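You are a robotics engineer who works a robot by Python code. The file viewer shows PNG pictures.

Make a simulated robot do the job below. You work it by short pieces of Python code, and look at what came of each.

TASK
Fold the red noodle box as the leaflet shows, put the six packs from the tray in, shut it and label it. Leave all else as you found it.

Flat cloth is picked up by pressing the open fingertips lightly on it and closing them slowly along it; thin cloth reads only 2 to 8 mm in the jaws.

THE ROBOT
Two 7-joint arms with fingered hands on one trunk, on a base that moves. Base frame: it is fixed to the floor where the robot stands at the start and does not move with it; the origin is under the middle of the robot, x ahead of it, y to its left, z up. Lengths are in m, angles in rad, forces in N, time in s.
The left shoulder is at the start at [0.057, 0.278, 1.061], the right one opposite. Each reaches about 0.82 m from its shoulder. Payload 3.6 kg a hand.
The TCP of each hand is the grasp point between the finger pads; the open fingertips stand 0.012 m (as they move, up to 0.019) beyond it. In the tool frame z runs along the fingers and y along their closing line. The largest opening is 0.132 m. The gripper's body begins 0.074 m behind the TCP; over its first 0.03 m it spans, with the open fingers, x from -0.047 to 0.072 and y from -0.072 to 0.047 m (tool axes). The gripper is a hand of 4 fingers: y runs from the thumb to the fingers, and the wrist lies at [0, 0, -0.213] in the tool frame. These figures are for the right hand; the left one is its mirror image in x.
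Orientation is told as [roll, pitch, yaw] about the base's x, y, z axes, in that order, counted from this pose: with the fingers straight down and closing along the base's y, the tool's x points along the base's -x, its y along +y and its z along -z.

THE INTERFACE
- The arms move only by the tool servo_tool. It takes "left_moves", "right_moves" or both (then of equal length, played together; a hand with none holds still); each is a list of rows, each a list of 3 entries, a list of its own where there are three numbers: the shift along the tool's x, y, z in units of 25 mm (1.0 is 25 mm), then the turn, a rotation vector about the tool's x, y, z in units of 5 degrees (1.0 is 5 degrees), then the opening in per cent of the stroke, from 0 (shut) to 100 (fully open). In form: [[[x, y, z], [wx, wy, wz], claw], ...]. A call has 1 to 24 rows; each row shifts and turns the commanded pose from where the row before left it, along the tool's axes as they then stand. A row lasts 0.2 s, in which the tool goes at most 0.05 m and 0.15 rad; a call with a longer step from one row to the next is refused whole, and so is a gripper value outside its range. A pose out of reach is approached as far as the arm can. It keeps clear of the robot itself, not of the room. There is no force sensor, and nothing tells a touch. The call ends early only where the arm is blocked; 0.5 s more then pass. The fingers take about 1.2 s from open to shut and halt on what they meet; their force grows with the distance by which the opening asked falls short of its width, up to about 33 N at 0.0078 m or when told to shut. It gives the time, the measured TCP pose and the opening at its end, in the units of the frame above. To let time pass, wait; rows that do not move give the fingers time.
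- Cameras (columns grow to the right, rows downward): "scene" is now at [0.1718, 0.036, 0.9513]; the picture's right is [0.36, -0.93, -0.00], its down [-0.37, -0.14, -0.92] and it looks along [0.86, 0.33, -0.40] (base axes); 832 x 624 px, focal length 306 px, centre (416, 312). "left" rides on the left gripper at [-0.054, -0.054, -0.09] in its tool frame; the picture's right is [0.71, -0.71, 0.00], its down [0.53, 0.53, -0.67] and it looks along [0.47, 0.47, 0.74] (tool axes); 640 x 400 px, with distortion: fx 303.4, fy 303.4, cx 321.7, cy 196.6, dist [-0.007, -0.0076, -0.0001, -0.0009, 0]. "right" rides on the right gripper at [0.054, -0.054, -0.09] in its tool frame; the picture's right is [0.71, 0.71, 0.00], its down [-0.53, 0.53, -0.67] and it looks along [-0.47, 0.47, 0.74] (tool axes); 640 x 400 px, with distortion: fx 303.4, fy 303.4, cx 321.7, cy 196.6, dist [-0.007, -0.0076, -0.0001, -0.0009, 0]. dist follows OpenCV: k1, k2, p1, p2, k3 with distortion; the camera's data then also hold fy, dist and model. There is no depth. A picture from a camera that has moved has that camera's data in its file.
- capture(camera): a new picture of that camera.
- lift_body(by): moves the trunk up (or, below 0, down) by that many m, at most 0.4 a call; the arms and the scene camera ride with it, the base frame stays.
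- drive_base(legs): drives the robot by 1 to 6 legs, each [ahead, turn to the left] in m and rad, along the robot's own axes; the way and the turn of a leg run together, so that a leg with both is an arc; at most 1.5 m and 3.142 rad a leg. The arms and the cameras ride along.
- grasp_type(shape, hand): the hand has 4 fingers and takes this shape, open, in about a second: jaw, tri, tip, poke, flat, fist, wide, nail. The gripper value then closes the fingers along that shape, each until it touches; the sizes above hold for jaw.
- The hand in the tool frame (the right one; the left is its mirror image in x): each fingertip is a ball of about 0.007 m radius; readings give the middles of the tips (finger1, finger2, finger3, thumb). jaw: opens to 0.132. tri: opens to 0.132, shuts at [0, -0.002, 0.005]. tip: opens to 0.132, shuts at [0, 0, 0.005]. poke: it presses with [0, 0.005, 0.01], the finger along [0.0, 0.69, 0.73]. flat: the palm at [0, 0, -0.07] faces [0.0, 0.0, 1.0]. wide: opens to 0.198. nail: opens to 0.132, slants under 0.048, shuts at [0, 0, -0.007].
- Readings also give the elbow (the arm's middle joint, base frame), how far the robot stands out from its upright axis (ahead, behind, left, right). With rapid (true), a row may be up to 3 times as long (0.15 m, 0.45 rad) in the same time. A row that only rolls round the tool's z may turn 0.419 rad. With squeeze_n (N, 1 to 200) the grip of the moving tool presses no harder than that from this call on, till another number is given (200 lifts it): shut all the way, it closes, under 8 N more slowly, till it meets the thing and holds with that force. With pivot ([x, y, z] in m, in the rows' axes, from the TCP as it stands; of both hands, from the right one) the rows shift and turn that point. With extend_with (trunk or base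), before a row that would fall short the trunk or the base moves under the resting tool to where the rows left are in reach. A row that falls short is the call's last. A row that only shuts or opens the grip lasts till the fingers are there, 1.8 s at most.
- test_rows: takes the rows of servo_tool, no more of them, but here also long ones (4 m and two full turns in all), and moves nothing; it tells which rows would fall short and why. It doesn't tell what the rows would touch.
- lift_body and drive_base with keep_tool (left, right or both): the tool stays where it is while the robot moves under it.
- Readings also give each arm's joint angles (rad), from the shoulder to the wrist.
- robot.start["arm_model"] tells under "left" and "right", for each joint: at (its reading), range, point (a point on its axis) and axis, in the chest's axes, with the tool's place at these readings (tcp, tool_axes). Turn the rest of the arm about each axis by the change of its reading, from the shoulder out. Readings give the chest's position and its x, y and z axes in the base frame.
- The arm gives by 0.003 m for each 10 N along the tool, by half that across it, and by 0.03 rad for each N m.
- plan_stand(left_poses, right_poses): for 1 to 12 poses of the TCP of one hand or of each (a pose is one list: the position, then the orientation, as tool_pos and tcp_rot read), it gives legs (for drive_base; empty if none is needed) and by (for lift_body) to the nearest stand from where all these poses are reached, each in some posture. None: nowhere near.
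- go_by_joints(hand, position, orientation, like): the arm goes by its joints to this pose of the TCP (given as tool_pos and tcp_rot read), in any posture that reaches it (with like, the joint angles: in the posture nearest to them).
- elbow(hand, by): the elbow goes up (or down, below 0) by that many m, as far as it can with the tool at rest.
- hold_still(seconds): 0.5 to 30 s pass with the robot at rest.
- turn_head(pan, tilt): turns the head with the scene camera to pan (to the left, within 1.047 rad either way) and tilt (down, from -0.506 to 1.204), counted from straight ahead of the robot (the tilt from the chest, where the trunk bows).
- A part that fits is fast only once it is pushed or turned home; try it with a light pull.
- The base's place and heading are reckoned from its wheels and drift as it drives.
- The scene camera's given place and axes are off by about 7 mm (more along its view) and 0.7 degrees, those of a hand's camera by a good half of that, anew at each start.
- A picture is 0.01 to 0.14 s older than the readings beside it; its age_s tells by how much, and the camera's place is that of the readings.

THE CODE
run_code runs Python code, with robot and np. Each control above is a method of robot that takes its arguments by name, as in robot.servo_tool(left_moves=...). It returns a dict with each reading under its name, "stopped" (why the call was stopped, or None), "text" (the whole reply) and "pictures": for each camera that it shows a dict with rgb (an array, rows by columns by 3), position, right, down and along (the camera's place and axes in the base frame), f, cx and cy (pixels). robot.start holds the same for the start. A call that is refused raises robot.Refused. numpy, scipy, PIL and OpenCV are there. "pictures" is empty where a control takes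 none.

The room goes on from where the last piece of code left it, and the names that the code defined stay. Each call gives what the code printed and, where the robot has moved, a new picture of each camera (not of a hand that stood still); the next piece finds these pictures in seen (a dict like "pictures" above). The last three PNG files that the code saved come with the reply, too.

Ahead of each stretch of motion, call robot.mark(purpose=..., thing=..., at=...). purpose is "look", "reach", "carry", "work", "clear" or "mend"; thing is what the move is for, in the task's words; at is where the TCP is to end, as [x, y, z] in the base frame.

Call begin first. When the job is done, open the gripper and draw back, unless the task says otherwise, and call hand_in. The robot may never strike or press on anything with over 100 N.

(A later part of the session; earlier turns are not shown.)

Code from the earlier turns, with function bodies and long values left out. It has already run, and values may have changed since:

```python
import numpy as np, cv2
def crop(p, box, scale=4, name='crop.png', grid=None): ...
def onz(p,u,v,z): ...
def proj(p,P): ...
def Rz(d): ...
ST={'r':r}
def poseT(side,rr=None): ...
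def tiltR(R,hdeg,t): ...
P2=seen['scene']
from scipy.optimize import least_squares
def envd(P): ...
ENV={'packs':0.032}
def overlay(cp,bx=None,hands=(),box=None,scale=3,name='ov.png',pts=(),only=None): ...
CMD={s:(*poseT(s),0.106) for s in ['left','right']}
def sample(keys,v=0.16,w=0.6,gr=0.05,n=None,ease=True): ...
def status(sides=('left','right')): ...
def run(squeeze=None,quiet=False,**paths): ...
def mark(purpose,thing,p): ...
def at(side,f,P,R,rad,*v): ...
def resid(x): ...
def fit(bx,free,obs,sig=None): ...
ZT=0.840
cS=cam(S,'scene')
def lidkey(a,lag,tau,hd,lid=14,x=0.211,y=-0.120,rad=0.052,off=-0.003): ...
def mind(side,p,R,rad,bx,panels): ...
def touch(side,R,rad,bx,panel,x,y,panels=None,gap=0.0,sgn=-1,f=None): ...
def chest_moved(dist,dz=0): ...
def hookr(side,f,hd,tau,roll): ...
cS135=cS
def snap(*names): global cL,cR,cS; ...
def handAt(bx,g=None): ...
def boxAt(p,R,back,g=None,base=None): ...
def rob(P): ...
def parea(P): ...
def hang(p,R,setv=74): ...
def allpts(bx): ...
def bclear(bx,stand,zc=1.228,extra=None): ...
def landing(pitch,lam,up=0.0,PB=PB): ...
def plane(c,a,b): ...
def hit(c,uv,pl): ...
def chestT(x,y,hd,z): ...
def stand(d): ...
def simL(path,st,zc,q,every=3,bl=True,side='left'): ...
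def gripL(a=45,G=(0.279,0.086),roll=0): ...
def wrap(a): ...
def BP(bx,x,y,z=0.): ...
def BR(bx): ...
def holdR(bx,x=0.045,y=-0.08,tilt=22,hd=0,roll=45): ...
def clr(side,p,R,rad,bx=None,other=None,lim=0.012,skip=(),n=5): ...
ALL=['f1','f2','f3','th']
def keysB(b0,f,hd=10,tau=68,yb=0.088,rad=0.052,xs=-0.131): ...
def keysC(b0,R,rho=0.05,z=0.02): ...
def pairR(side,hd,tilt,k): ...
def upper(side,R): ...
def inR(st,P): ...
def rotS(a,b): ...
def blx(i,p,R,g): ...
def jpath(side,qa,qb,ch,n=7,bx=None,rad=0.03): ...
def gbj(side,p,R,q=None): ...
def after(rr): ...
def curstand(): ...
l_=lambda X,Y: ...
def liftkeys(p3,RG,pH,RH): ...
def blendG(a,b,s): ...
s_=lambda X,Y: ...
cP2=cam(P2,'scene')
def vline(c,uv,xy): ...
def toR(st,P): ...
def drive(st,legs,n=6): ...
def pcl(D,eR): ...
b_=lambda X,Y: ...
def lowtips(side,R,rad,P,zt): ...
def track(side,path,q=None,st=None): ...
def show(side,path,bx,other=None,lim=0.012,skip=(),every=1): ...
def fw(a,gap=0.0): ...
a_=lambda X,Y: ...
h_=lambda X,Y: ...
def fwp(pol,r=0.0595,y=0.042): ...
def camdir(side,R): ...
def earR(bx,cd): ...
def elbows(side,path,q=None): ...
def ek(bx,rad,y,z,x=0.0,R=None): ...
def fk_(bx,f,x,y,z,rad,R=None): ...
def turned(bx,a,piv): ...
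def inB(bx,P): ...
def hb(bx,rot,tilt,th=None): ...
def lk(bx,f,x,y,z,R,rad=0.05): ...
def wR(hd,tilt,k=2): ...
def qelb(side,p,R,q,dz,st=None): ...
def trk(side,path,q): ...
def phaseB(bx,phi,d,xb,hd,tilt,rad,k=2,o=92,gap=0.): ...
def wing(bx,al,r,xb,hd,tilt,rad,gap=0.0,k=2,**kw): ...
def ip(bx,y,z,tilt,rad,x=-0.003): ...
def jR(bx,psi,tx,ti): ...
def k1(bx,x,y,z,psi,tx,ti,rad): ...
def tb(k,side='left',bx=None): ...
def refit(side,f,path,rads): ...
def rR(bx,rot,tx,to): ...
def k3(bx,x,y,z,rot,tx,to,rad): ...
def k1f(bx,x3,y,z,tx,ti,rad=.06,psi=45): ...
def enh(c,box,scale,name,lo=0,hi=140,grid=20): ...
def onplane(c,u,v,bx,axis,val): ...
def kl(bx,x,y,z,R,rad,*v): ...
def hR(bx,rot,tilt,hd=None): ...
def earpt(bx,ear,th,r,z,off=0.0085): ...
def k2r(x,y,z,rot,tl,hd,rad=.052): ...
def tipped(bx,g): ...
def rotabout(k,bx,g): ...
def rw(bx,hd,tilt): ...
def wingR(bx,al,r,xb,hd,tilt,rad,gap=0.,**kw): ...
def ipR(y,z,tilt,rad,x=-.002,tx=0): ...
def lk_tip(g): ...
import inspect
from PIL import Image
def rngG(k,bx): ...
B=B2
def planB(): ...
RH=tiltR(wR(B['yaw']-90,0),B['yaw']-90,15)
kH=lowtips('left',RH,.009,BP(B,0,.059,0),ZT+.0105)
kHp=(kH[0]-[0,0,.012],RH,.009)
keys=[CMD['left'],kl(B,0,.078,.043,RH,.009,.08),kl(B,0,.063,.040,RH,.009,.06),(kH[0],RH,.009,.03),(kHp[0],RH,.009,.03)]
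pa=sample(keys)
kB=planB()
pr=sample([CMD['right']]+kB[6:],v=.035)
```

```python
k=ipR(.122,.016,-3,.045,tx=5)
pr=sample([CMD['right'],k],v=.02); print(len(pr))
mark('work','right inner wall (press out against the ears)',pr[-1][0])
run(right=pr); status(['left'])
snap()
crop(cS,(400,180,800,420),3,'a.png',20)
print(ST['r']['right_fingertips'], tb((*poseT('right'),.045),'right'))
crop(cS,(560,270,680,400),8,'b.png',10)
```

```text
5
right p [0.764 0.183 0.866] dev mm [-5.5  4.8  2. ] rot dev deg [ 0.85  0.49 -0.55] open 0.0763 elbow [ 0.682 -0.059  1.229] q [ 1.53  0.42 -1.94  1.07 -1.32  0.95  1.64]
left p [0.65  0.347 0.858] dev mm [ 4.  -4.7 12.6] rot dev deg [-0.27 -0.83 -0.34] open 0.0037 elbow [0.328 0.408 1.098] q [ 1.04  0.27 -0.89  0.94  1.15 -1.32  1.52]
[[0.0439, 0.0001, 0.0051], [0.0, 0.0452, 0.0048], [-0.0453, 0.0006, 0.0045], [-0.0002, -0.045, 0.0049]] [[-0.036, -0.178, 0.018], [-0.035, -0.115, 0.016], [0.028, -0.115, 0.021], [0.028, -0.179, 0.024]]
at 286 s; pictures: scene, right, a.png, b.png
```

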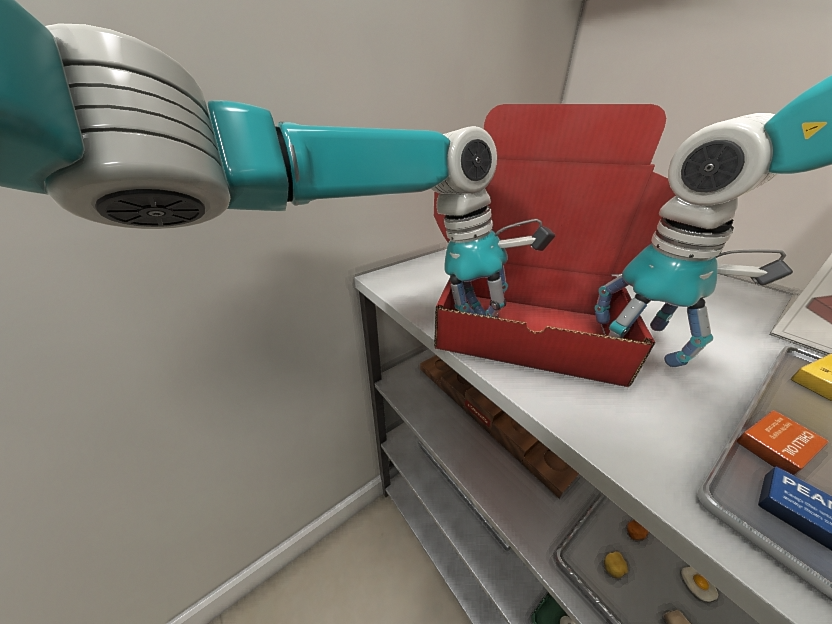

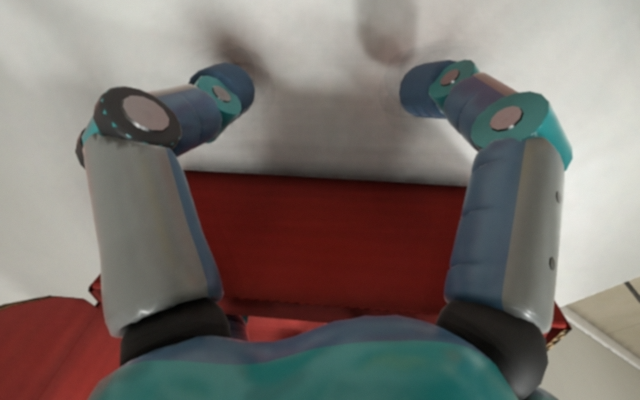

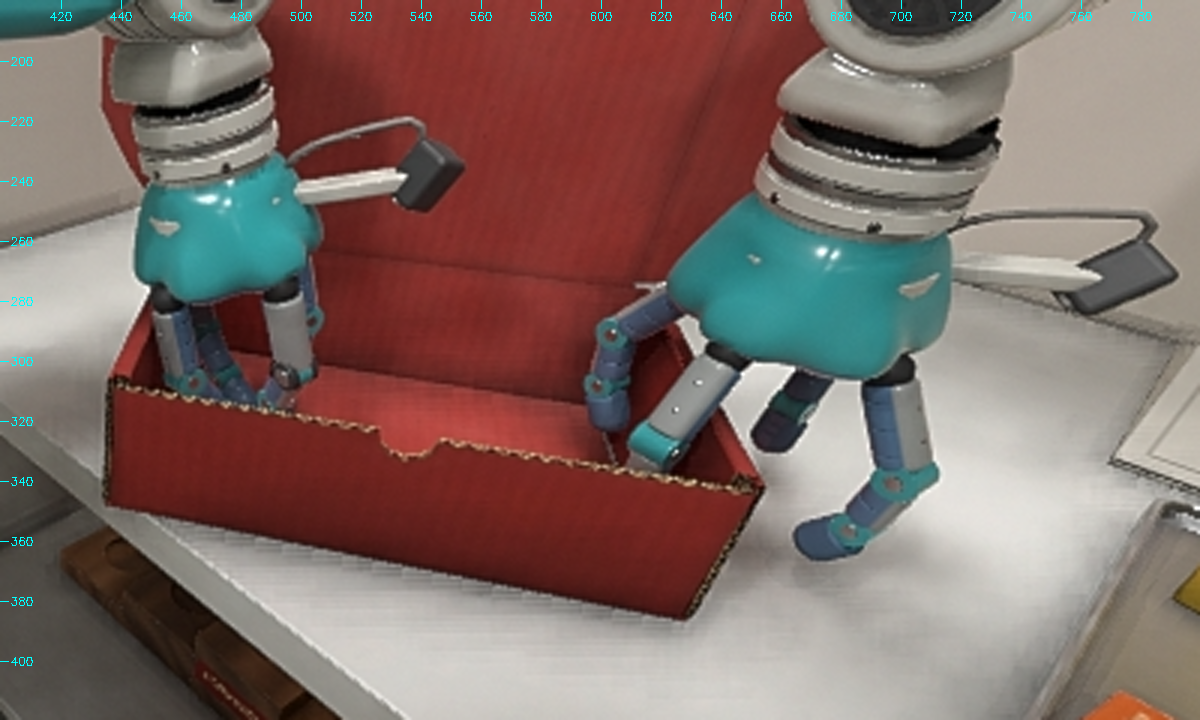

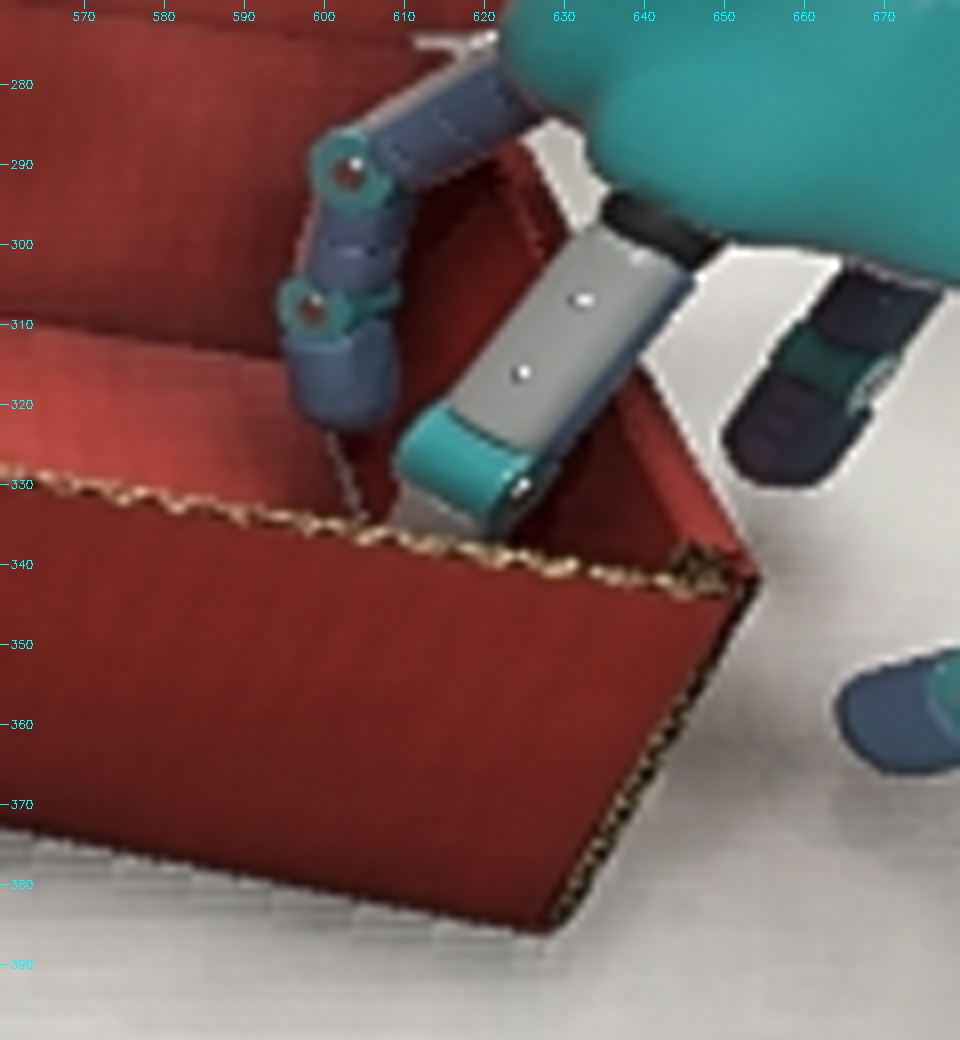

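```python
def cR_(y,z,rad,*v,tx=3): return at('right',ALL,BP(B,-.002,-y,z),hR(B,45,tx,0),rad,*v)
keys=[CMD['right'],cR_(.127,.030,.045,.06),cR_(.123,.075,.034,.1),cR_(.123,.096,.022,.08),cR_(.123,.094,.009,.08)]
pr=sample(keys,gr=.035); print(len(pr),[round(k[2],4) for k in pr])
mark('reach','top of the right side wall',pr[-1][0])
run(right=pr); status(['left'])
snap()
crop(cS,(420,250,680,400),4.5,'a.png',10)
crop(cR,(0,0,640,400),2,'b.png',20)
```

```text
10 [np.float64(0.045), np.float64(0.045), np.float64(0.045), np.float64(0.0413), np.float64(0.0367), np.float64(0.0314), np.float64(0.0248), np.float64(0.0182), np.float64(0.0123), np.float64(0.009)]
right p [0.753 0.201 0.94 ] dev mm [ 1.3 -1.5 -0.1] rot dev deg [ 0.08 -0.24  0.19] open 0.004 elbow [ 0.682 -0.061  1.273] q [ 1.64  0.47 -1.86  1.12 -1.24  1.08  1.61]
left p [0.649 0.348 0.858] dev mm [ 3.9 -4.2 12.8] rot dev deg [-0.1  -0.85 -0.13] open 0.0042 elbow [0.328 0.407 1.096] q [ 1.04  0.27 -0.89  0.94  1.15 -1.32  1.52]
at 290 s; pictures: scene, right, a.png, b.png
```

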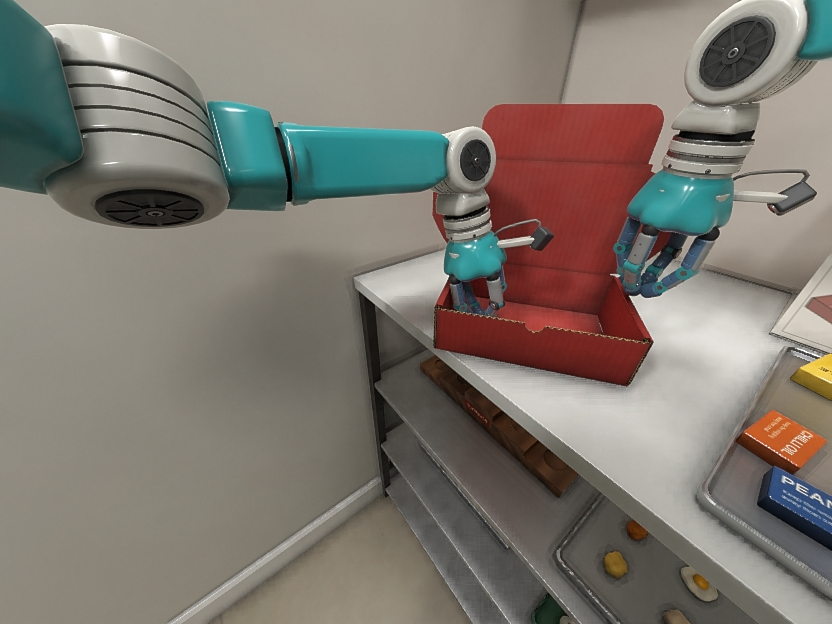

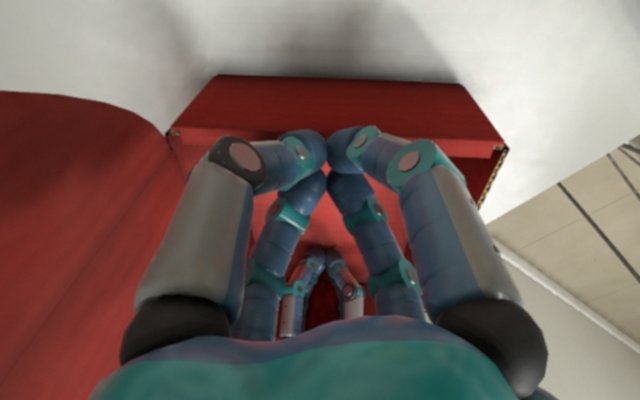

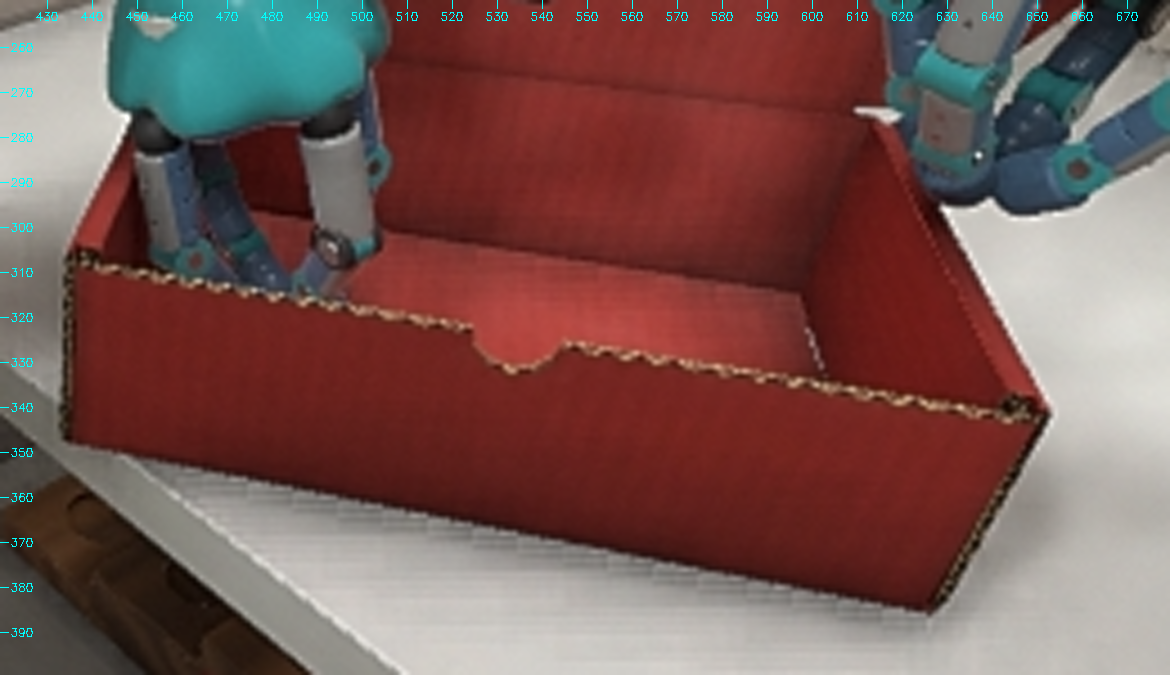

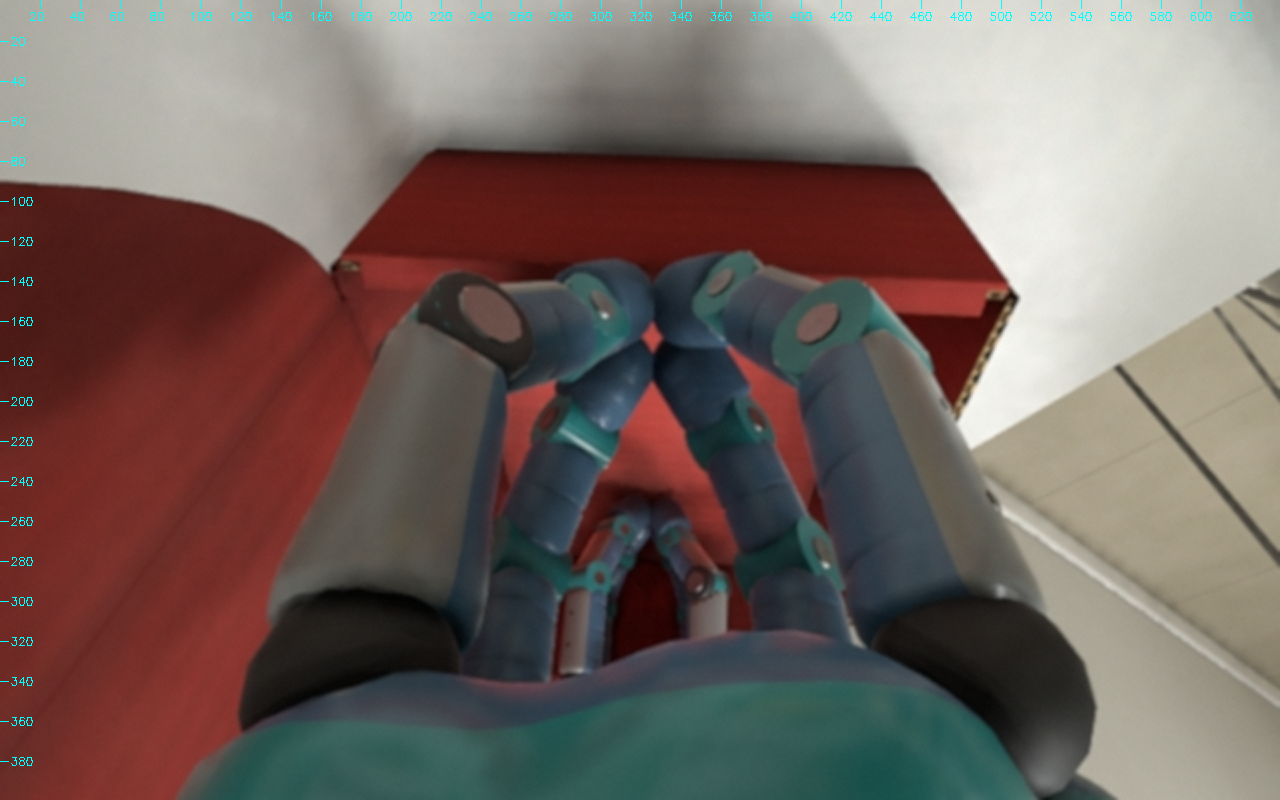

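```python
B=dict(B,oR=90,sR=82,iR=97,efR=90,ebR=90)
obs=[(cS,{'bFL':(435,347.5),'fTL':(436,307),'bFR':(626.5,386),'fTR':(649,342.5),'nL':(524.5,322.5),'nR':(544.5,326),'V':(609.5,274)}),
     (cR,{('oR',.077,-.1187):(216,74),('oR',-.077,-.1187):(461,84),'oRb':(171,127),'oRf':(503,140)})]
Bn=fit(B,['x','y','yaw','oR'],obs)
print(inB(B,BP(Bn,0,0,0)))
for uv in [(181,143),(490,157)]: print(inB(Bn,onz(cR,*uv,ZT+.071)))
for uv in [(171,127),(503,140)]: print(inB(Bn,onz(cR,*uv,ZT+.070)))
print(tb((*poseT('right'),.009),'right',Bn))
```

```text
{'x': 0.6845, 'y': 0.2958, 'yaw': 35.6294, 'back': 86.5, 'lid': 4.5, 'front': 86.5, 'ebL': 90, 'efL': 90, 'oL': 90, 'sL': 82, 'iL': 97, 'ebR': 90, 'efR': 90, 'oR': 87.8773, 'sR': 82, 'iR': 97} res [ 0.3  1.1  1.2  1.1 -0.6  0.9  1.3  1.2  0.6  0.3  0.7  0.1  1.7  1.5  0.9  1.7 -1.8  2.1 -0.2 -1.8 -0.7  0.9]
[[-0.002 -0.008  0.   ]]
[[ 0.074 -0.112  0.07 ]]
[[-0.074 -0.113  0.07 ]]
[[ 0.077 -0.12   0.069]]
[[-0.077 -0.122  0.069]]
[[-0.005, -0.123, 0.094], [-0.005, -0.111, 0.094], [0.007, -0.111, 0.094], [0.008, -0.123, 0.094]]
at 290 s; pictures: none, as the robot has not moved
```

```python
B=Bn
k=cR_(.1165,.066,.009,tx=1)
pr=sample([CMD['right'],cR_(.1165,.082,.009,.05,tx=1),(*k,.03)]); print(len(pr))
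mark('work','top of the right side wall (press down)',pr[-1][0])
run(right=pr); status(['left'])
snap()
crop(cS,(420,250,680,400),4.5,'a.png',10)
print(ST['r']['right_fingertips'], tb((*poseT('right'),.009),'right'))
```

```text
6
right p [0.752 0.201 0.923] dev mm [ 1.8  1.4 11.4] rot dev deg [ 0.65 -0.15  0.01] open 0.0048 elbow [ 0.683 -0.054  1.255] q [ 1.6   0.44 -1.86  1.05 -1.22  1.09  1.58]
left p [0.65  0.349 0.859] dev mm [ 4.6 -3.4 14. ] rot dev deg [ 0.02 -0.81 -0.11] open 0.0031 elbow [0.328 0.407 1.096] q [ 1.04  0.27 -0.89  0.93  1.15 -1.32  1.52]
[[0.0094, 0.0002, 0.0063], [0.0005, 0.0079, 0.0043], [-0.0084, 0.0003, 0.004], [-0.0001, -0.0094, 0.0045]] [[-0.006, -0.123, 0.077], [-0.006, -0.11, 0.077], [0.007, -0.11, 0.078], [0.007, -0.123, 0.078]]
at 292 s; pictures: scene, right, a.png
```

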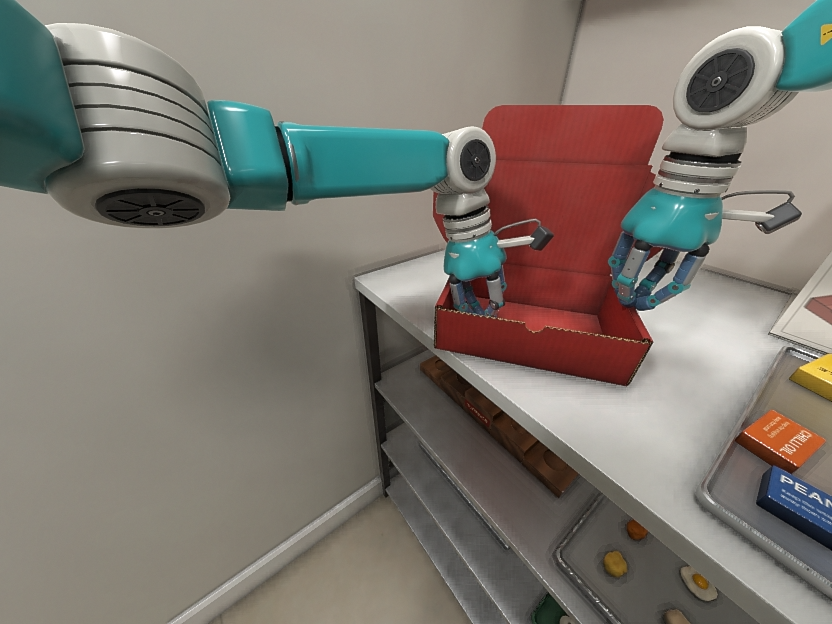

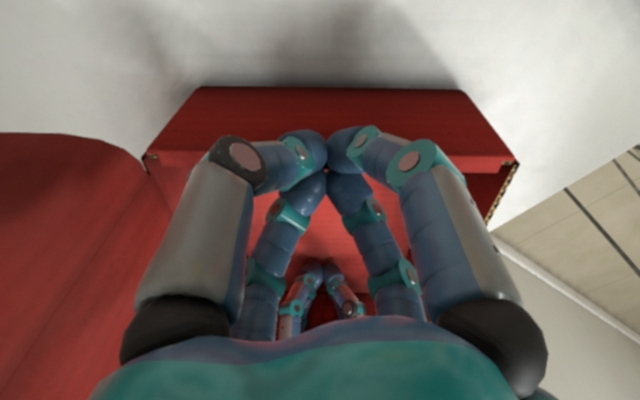

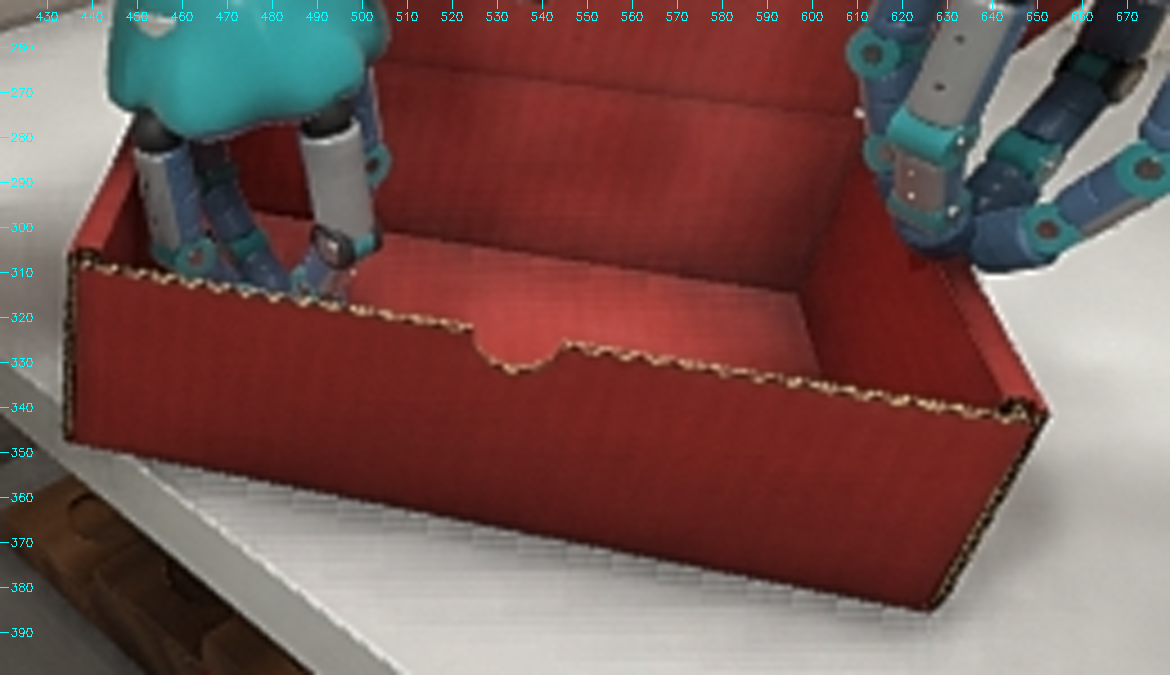

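```python
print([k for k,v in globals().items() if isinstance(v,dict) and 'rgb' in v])
print(type(P2), P2.keys() if isinstance(P2,dict) else P2.shape)
Image.fromarray(P2['rgb']).save('a.png')
Image.fromarray(cS135['rgb']).save('b.png')
print(P2['position'],cS135['position'])
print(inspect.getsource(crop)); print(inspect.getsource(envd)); print(ENV)
```

```text
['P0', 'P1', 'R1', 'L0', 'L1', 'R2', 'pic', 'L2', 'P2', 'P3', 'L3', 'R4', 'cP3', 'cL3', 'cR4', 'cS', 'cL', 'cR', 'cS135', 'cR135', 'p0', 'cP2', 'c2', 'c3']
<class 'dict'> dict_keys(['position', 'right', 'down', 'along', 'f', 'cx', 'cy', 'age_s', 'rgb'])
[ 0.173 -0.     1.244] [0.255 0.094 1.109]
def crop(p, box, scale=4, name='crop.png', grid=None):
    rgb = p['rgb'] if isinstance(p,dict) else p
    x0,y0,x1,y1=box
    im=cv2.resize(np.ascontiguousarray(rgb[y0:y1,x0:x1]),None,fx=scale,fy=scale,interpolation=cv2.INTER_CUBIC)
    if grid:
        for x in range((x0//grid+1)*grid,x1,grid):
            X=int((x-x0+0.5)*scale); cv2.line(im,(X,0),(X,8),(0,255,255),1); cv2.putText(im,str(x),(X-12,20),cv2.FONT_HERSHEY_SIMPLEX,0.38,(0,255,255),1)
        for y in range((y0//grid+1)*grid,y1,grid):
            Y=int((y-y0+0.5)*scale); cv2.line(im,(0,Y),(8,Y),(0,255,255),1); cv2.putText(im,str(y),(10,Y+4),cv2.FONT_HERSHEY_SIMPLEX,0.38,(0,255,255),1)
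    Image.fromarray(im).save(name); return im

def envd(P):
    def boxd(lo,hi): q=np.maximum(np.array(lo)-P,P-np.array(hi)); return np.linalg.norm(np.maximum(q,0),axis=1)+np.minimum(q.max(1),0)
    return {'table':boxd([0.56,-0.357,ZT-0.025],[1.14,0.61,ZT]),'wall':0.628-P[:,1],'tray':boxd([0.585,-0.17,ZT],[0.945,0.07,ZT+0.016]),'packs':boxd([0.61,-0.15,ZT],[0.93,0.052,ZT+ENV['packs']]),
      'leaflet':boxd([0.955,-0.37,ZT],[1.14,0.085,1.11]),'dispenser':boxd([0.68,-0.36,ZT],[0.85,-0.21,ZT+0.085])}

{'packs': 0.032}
at 292 s; pictures: a.png, b.png
```

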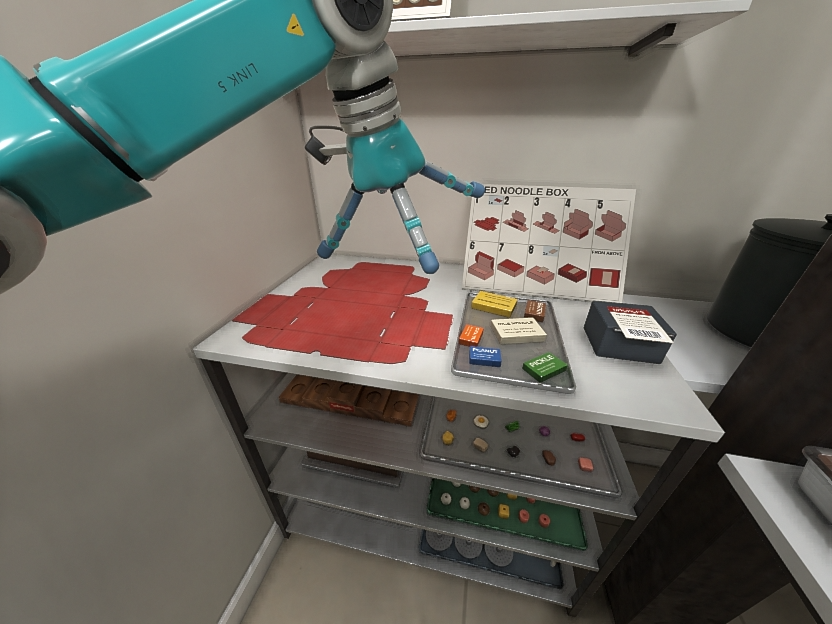

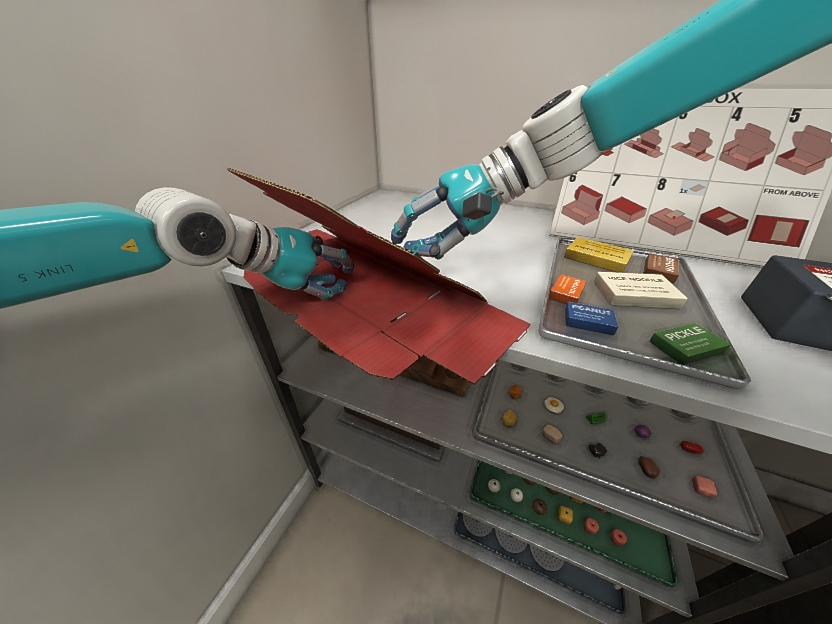

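```python
mark('look','six packs in the tray',CMD['right'][0])
rr=robot.turn_head(pan=-0.45,tilt=0.65); ST['r']=rr
snap('scene'); cT1=cS
print(cS['position'])
crop(cS,(330,230,680,480),3.6,'a.png',10)
crop(cS135,(535,225,755,395),5.5,'b.png',10)
```

```text
[0.372 0.045 1.112]
at 293 s; pictures: scene, a.png, b.png
```

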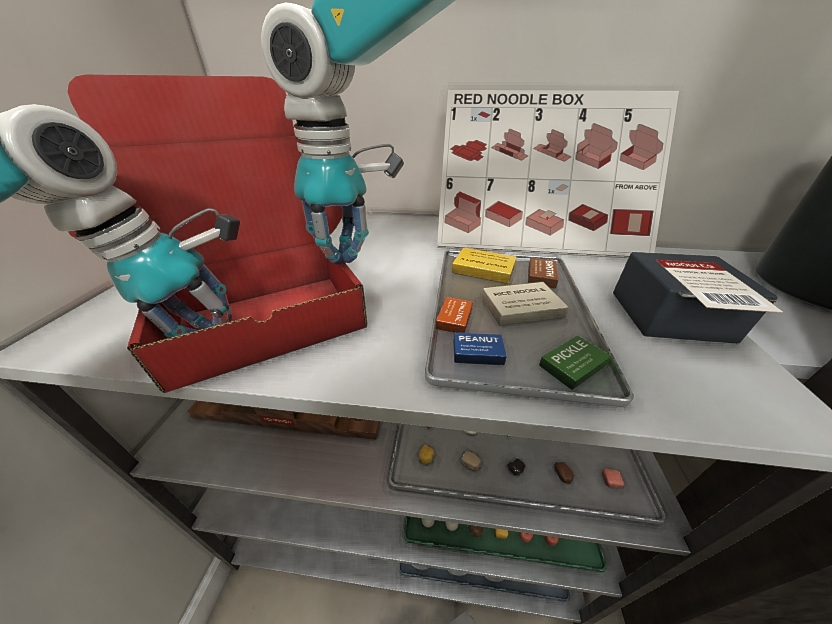

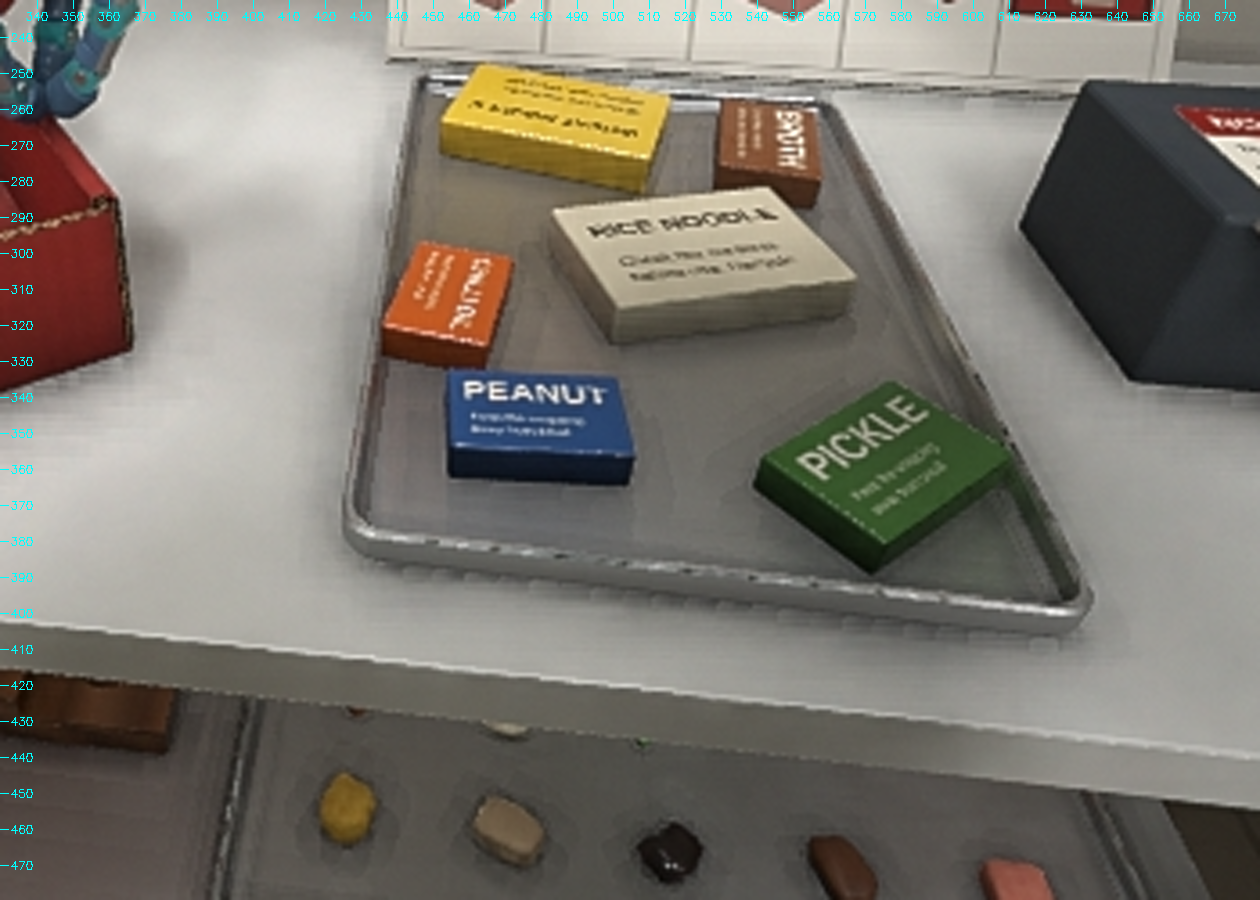

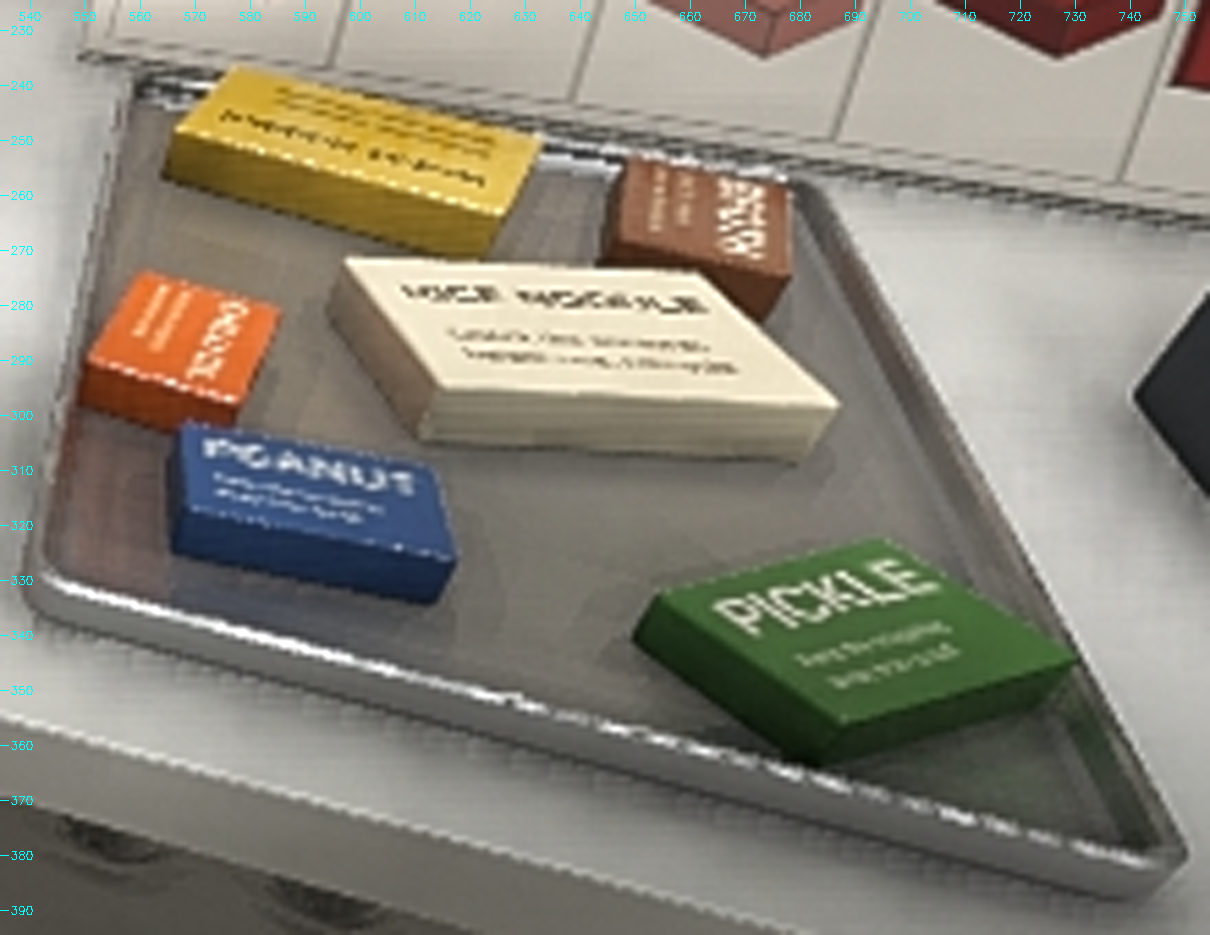

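```python
crop(cT1,(430,240,580,340),8,'a.png',10)
crop(cT1,(435,170,675,255),5.5,'b.png',10)
crop(cT1,(600,240,800,360),6,'c.png',10)
```

```text
at 293 s; pictures: a.png, b.png, c.png
```

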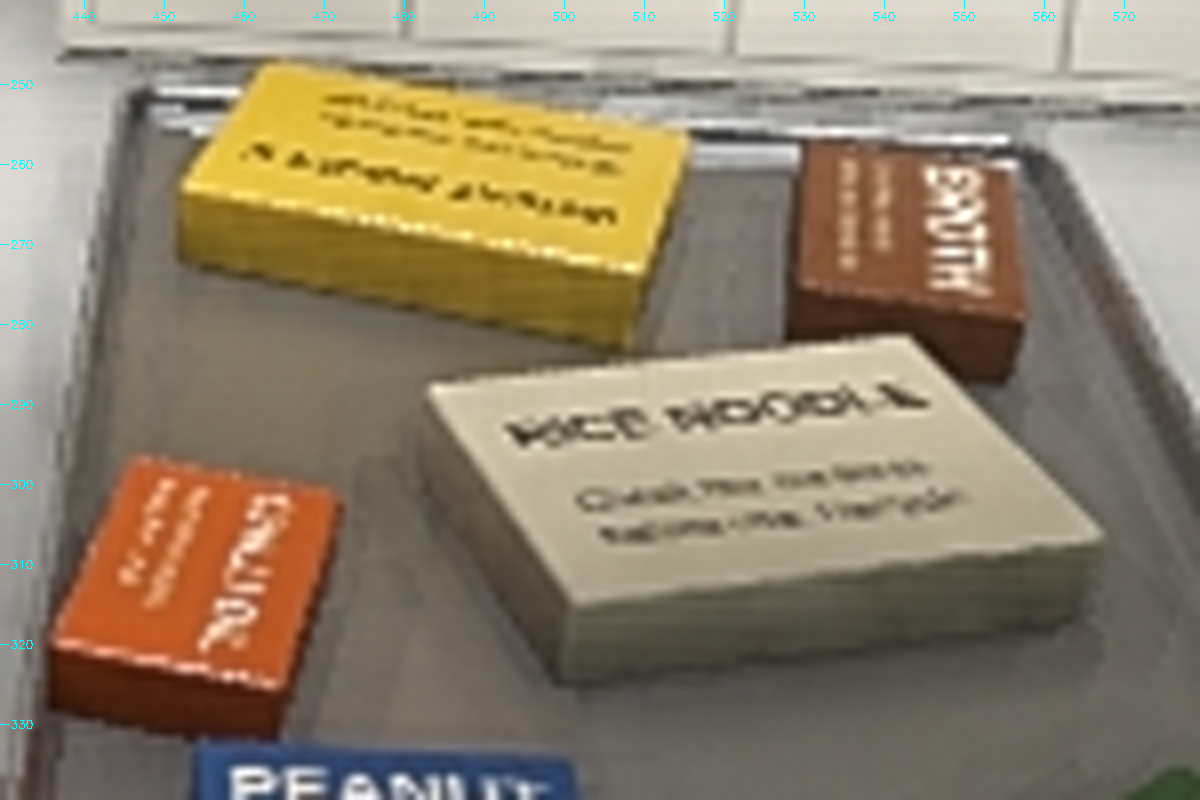

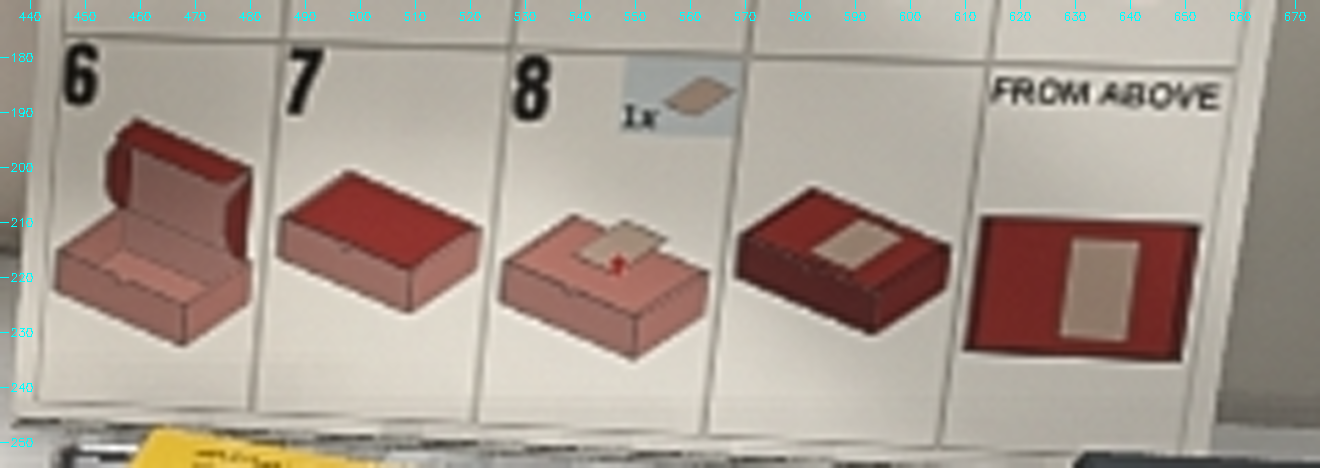

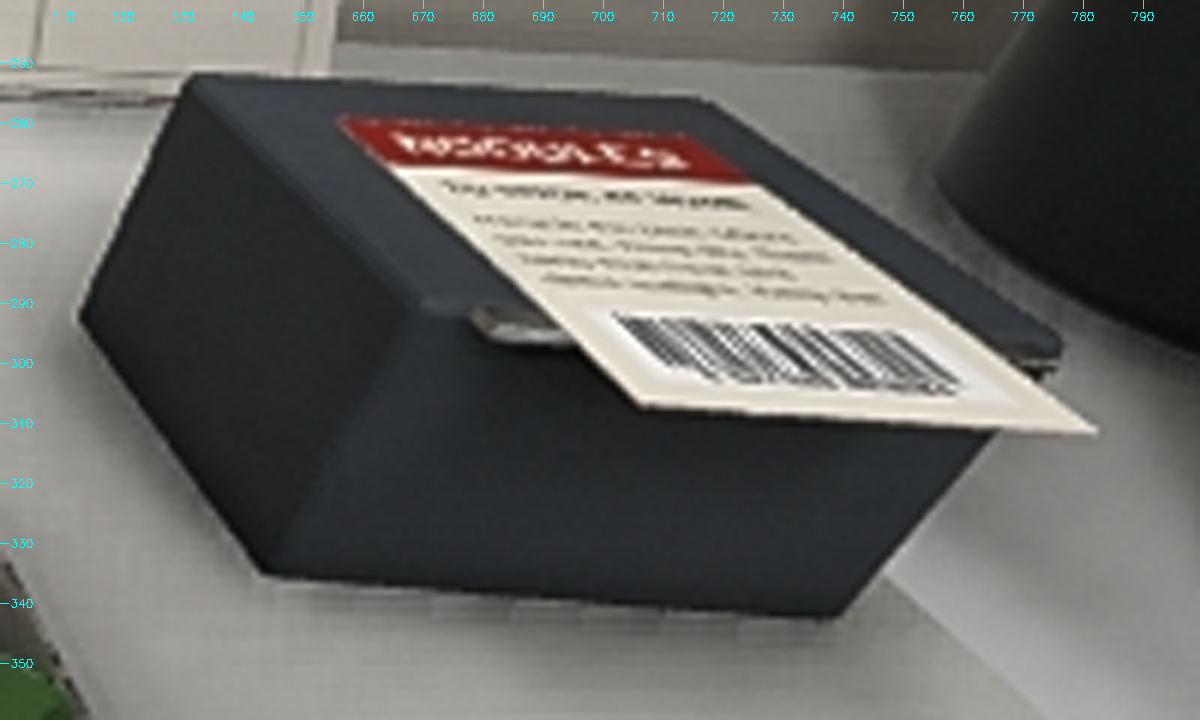

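```python
ZF=ZT+.002
def pcorn(k):
    x,y,a,L,W,H=k[:6]; z0=k[6] if len(k)>6 else ZF
    R=Rz(a); c=lambda i,j,h: np.array([x,y,z0+h])+R@[i*W/2,j*L/2,0]
    return dict(NL=c(-1,1,H),NR=c(-1,-1,H),FR=c(1,-1,H),FL=c(1,1,H),NLb=c(-1,1,0),NRb=c(-1,-1,0),FRb=c(1,-1,0),FLb=c(1,1,0))
def pfit(obs,k0,free=range(6)):
    free=list(free); k0=np.array(k0,float); sc=np.array([.01,.01,5,.01,.01,.01,.01])[free]
    def mk(x): k=k0.copy(); k[free]+=x*sc; return k
    def res(x):
        C=pcorn(mk(x)); return np.concatenate([proj(c,C[n])[0]-uv for c,o in obs for n,uv in o.items()])
    s=least_squares(res,np.zeros(len(free))); k=mk(s.x); print(k.round(4),'rms %.2f'%np.sqrt(np.mean(s.fun**2))); return k
O1=dict(wheat=dict(NL=(452,262.5),NR=(509.8,273.3),FR=(515.8,255.7),FL=(462.3,247),NLb=(452,271.5),NRb=(508.3,283)),
broth=dict(NL=(529.3,274.5),NR=(557.7,279),FR=(556.5,259.5),FL=(530,256.7),NRb=(555.3,287)),
rice=dict(NL=(500.3,315.3),NR=(567.5,306.7),FR=(543,281.3),FL=(482.7,287.3),NLb=(499.3,325),NRb=(564.5,316.7)),
chilli=dict(NL=(436,319.5),NR=(465.3,325.3),FR=(472.3,301),FL=(446.3,296.3),NLb=(436,327),NRb=(464,332.5)),
peanut=dict(NL=(454.5,353),NR=(506,356),FR=(501.5,334.5),FL=(454.3,332),NLb=(454.5,361.5),NRb=(504,364.3)),
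pickle=dict(NL=(575,380),NR=(612.5,355),FR=(577,335),FL=(541,356),FLb=(539.5,364),NLb=(572,388.5)))
PK={}
for n,o in O1.items():
    p=onz(cT1,*np.mean([o[k] for k in('NL','FR')],0),.862); print(n,end=' '); PK[n]=pfit([(cT1,o)],[p[0],p[1],40 if n=='pickle' else 0,.07,.06,.02])
def pover(c,box,scale,name,PKs=None):
    im=crop(c,box,scale,name,20)
    for n,k in (PKs or PK).items():
        C=pcorn(k); P=np.array([C[j] for j in('NL','NR','FR','FL')])
        if ((P-c['position'])@c['along']>.02).all(): cv2.polylines(im,[np.round((proj(c,P)-box[:2]+.5)*scale*16).astype(np.int32)],True,(0,255,0),1,cv2.LINE_AA,4)
    Image.fromarray(im).save(name)
pover(cS135,(535,225,755,395),5,'a.png'); pover(cP2,(440,275,590,400),7,'b.png')
for uv in [(427,378),(632,399),(558,257),(446,250)]: print('tray',onz(cT1,*uv,.856))
for uv in [(705,307),(782.5,311.5),(714,262),(655.5,259),(668,290),(776,297),(718,255.5),(631,251.5)]: print('label/disp',onz(cT1,*uv,.92))
for uv in [(643,335),(739,342.5),(612.5,292.5)]: print('disp foot',onz(cT1,*uv,ZT))
```

```text
wheat [  0.88   -0.016 -15.159   0.1     0.069   0.018] rms 0.24
broth [  0.868  -0.117 -11.032   0.045   0.071   0.016] rms 0.22
rice [ 0.765 -0.067 17.502  0.101  0.071  0.018] rms 0.36
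chilli [  0.727   0.033 -10.673   0.04    0.06    0.013] rms 0.13
peanut [0.658 0.002 2.352 0.06  0.039 0.014] rms 0.18
pickle [ 0.652 -0.112 40.238  0.07   0.045  0.013] rms 0.48
tray [0.596 0.06  0.856]
tray [ 0.594 -0.149  0.856]
tray [ 0.914 -0.153  0.856]
tray [0.919 0.054 0.856]
label/disp [ 0.675 -0.231  0.92 ]
label/disp [ 0.676 -0.307  0.92 ]
label/disp [ 0.789 -0.308  0.92 ]
label/disp [ 0.789 -0.235  0.92 ]
label/disp [ 0.707 -0.21   0.92 ]
label/disp [ 0.706 -0.323  0.92 ]
label/disp [ 0.811 -0.327  0.92 ]
label/disp [ 0.81  -0.211  0.92 ]
disp foot [ 0.721 -0.222  0.84 ]
disp foot [ 0.72 -0.34  0.84]
disp foot [ 0.827 -0.222  0.84 ]
at 293 s; pictures: a.png, b.png
```

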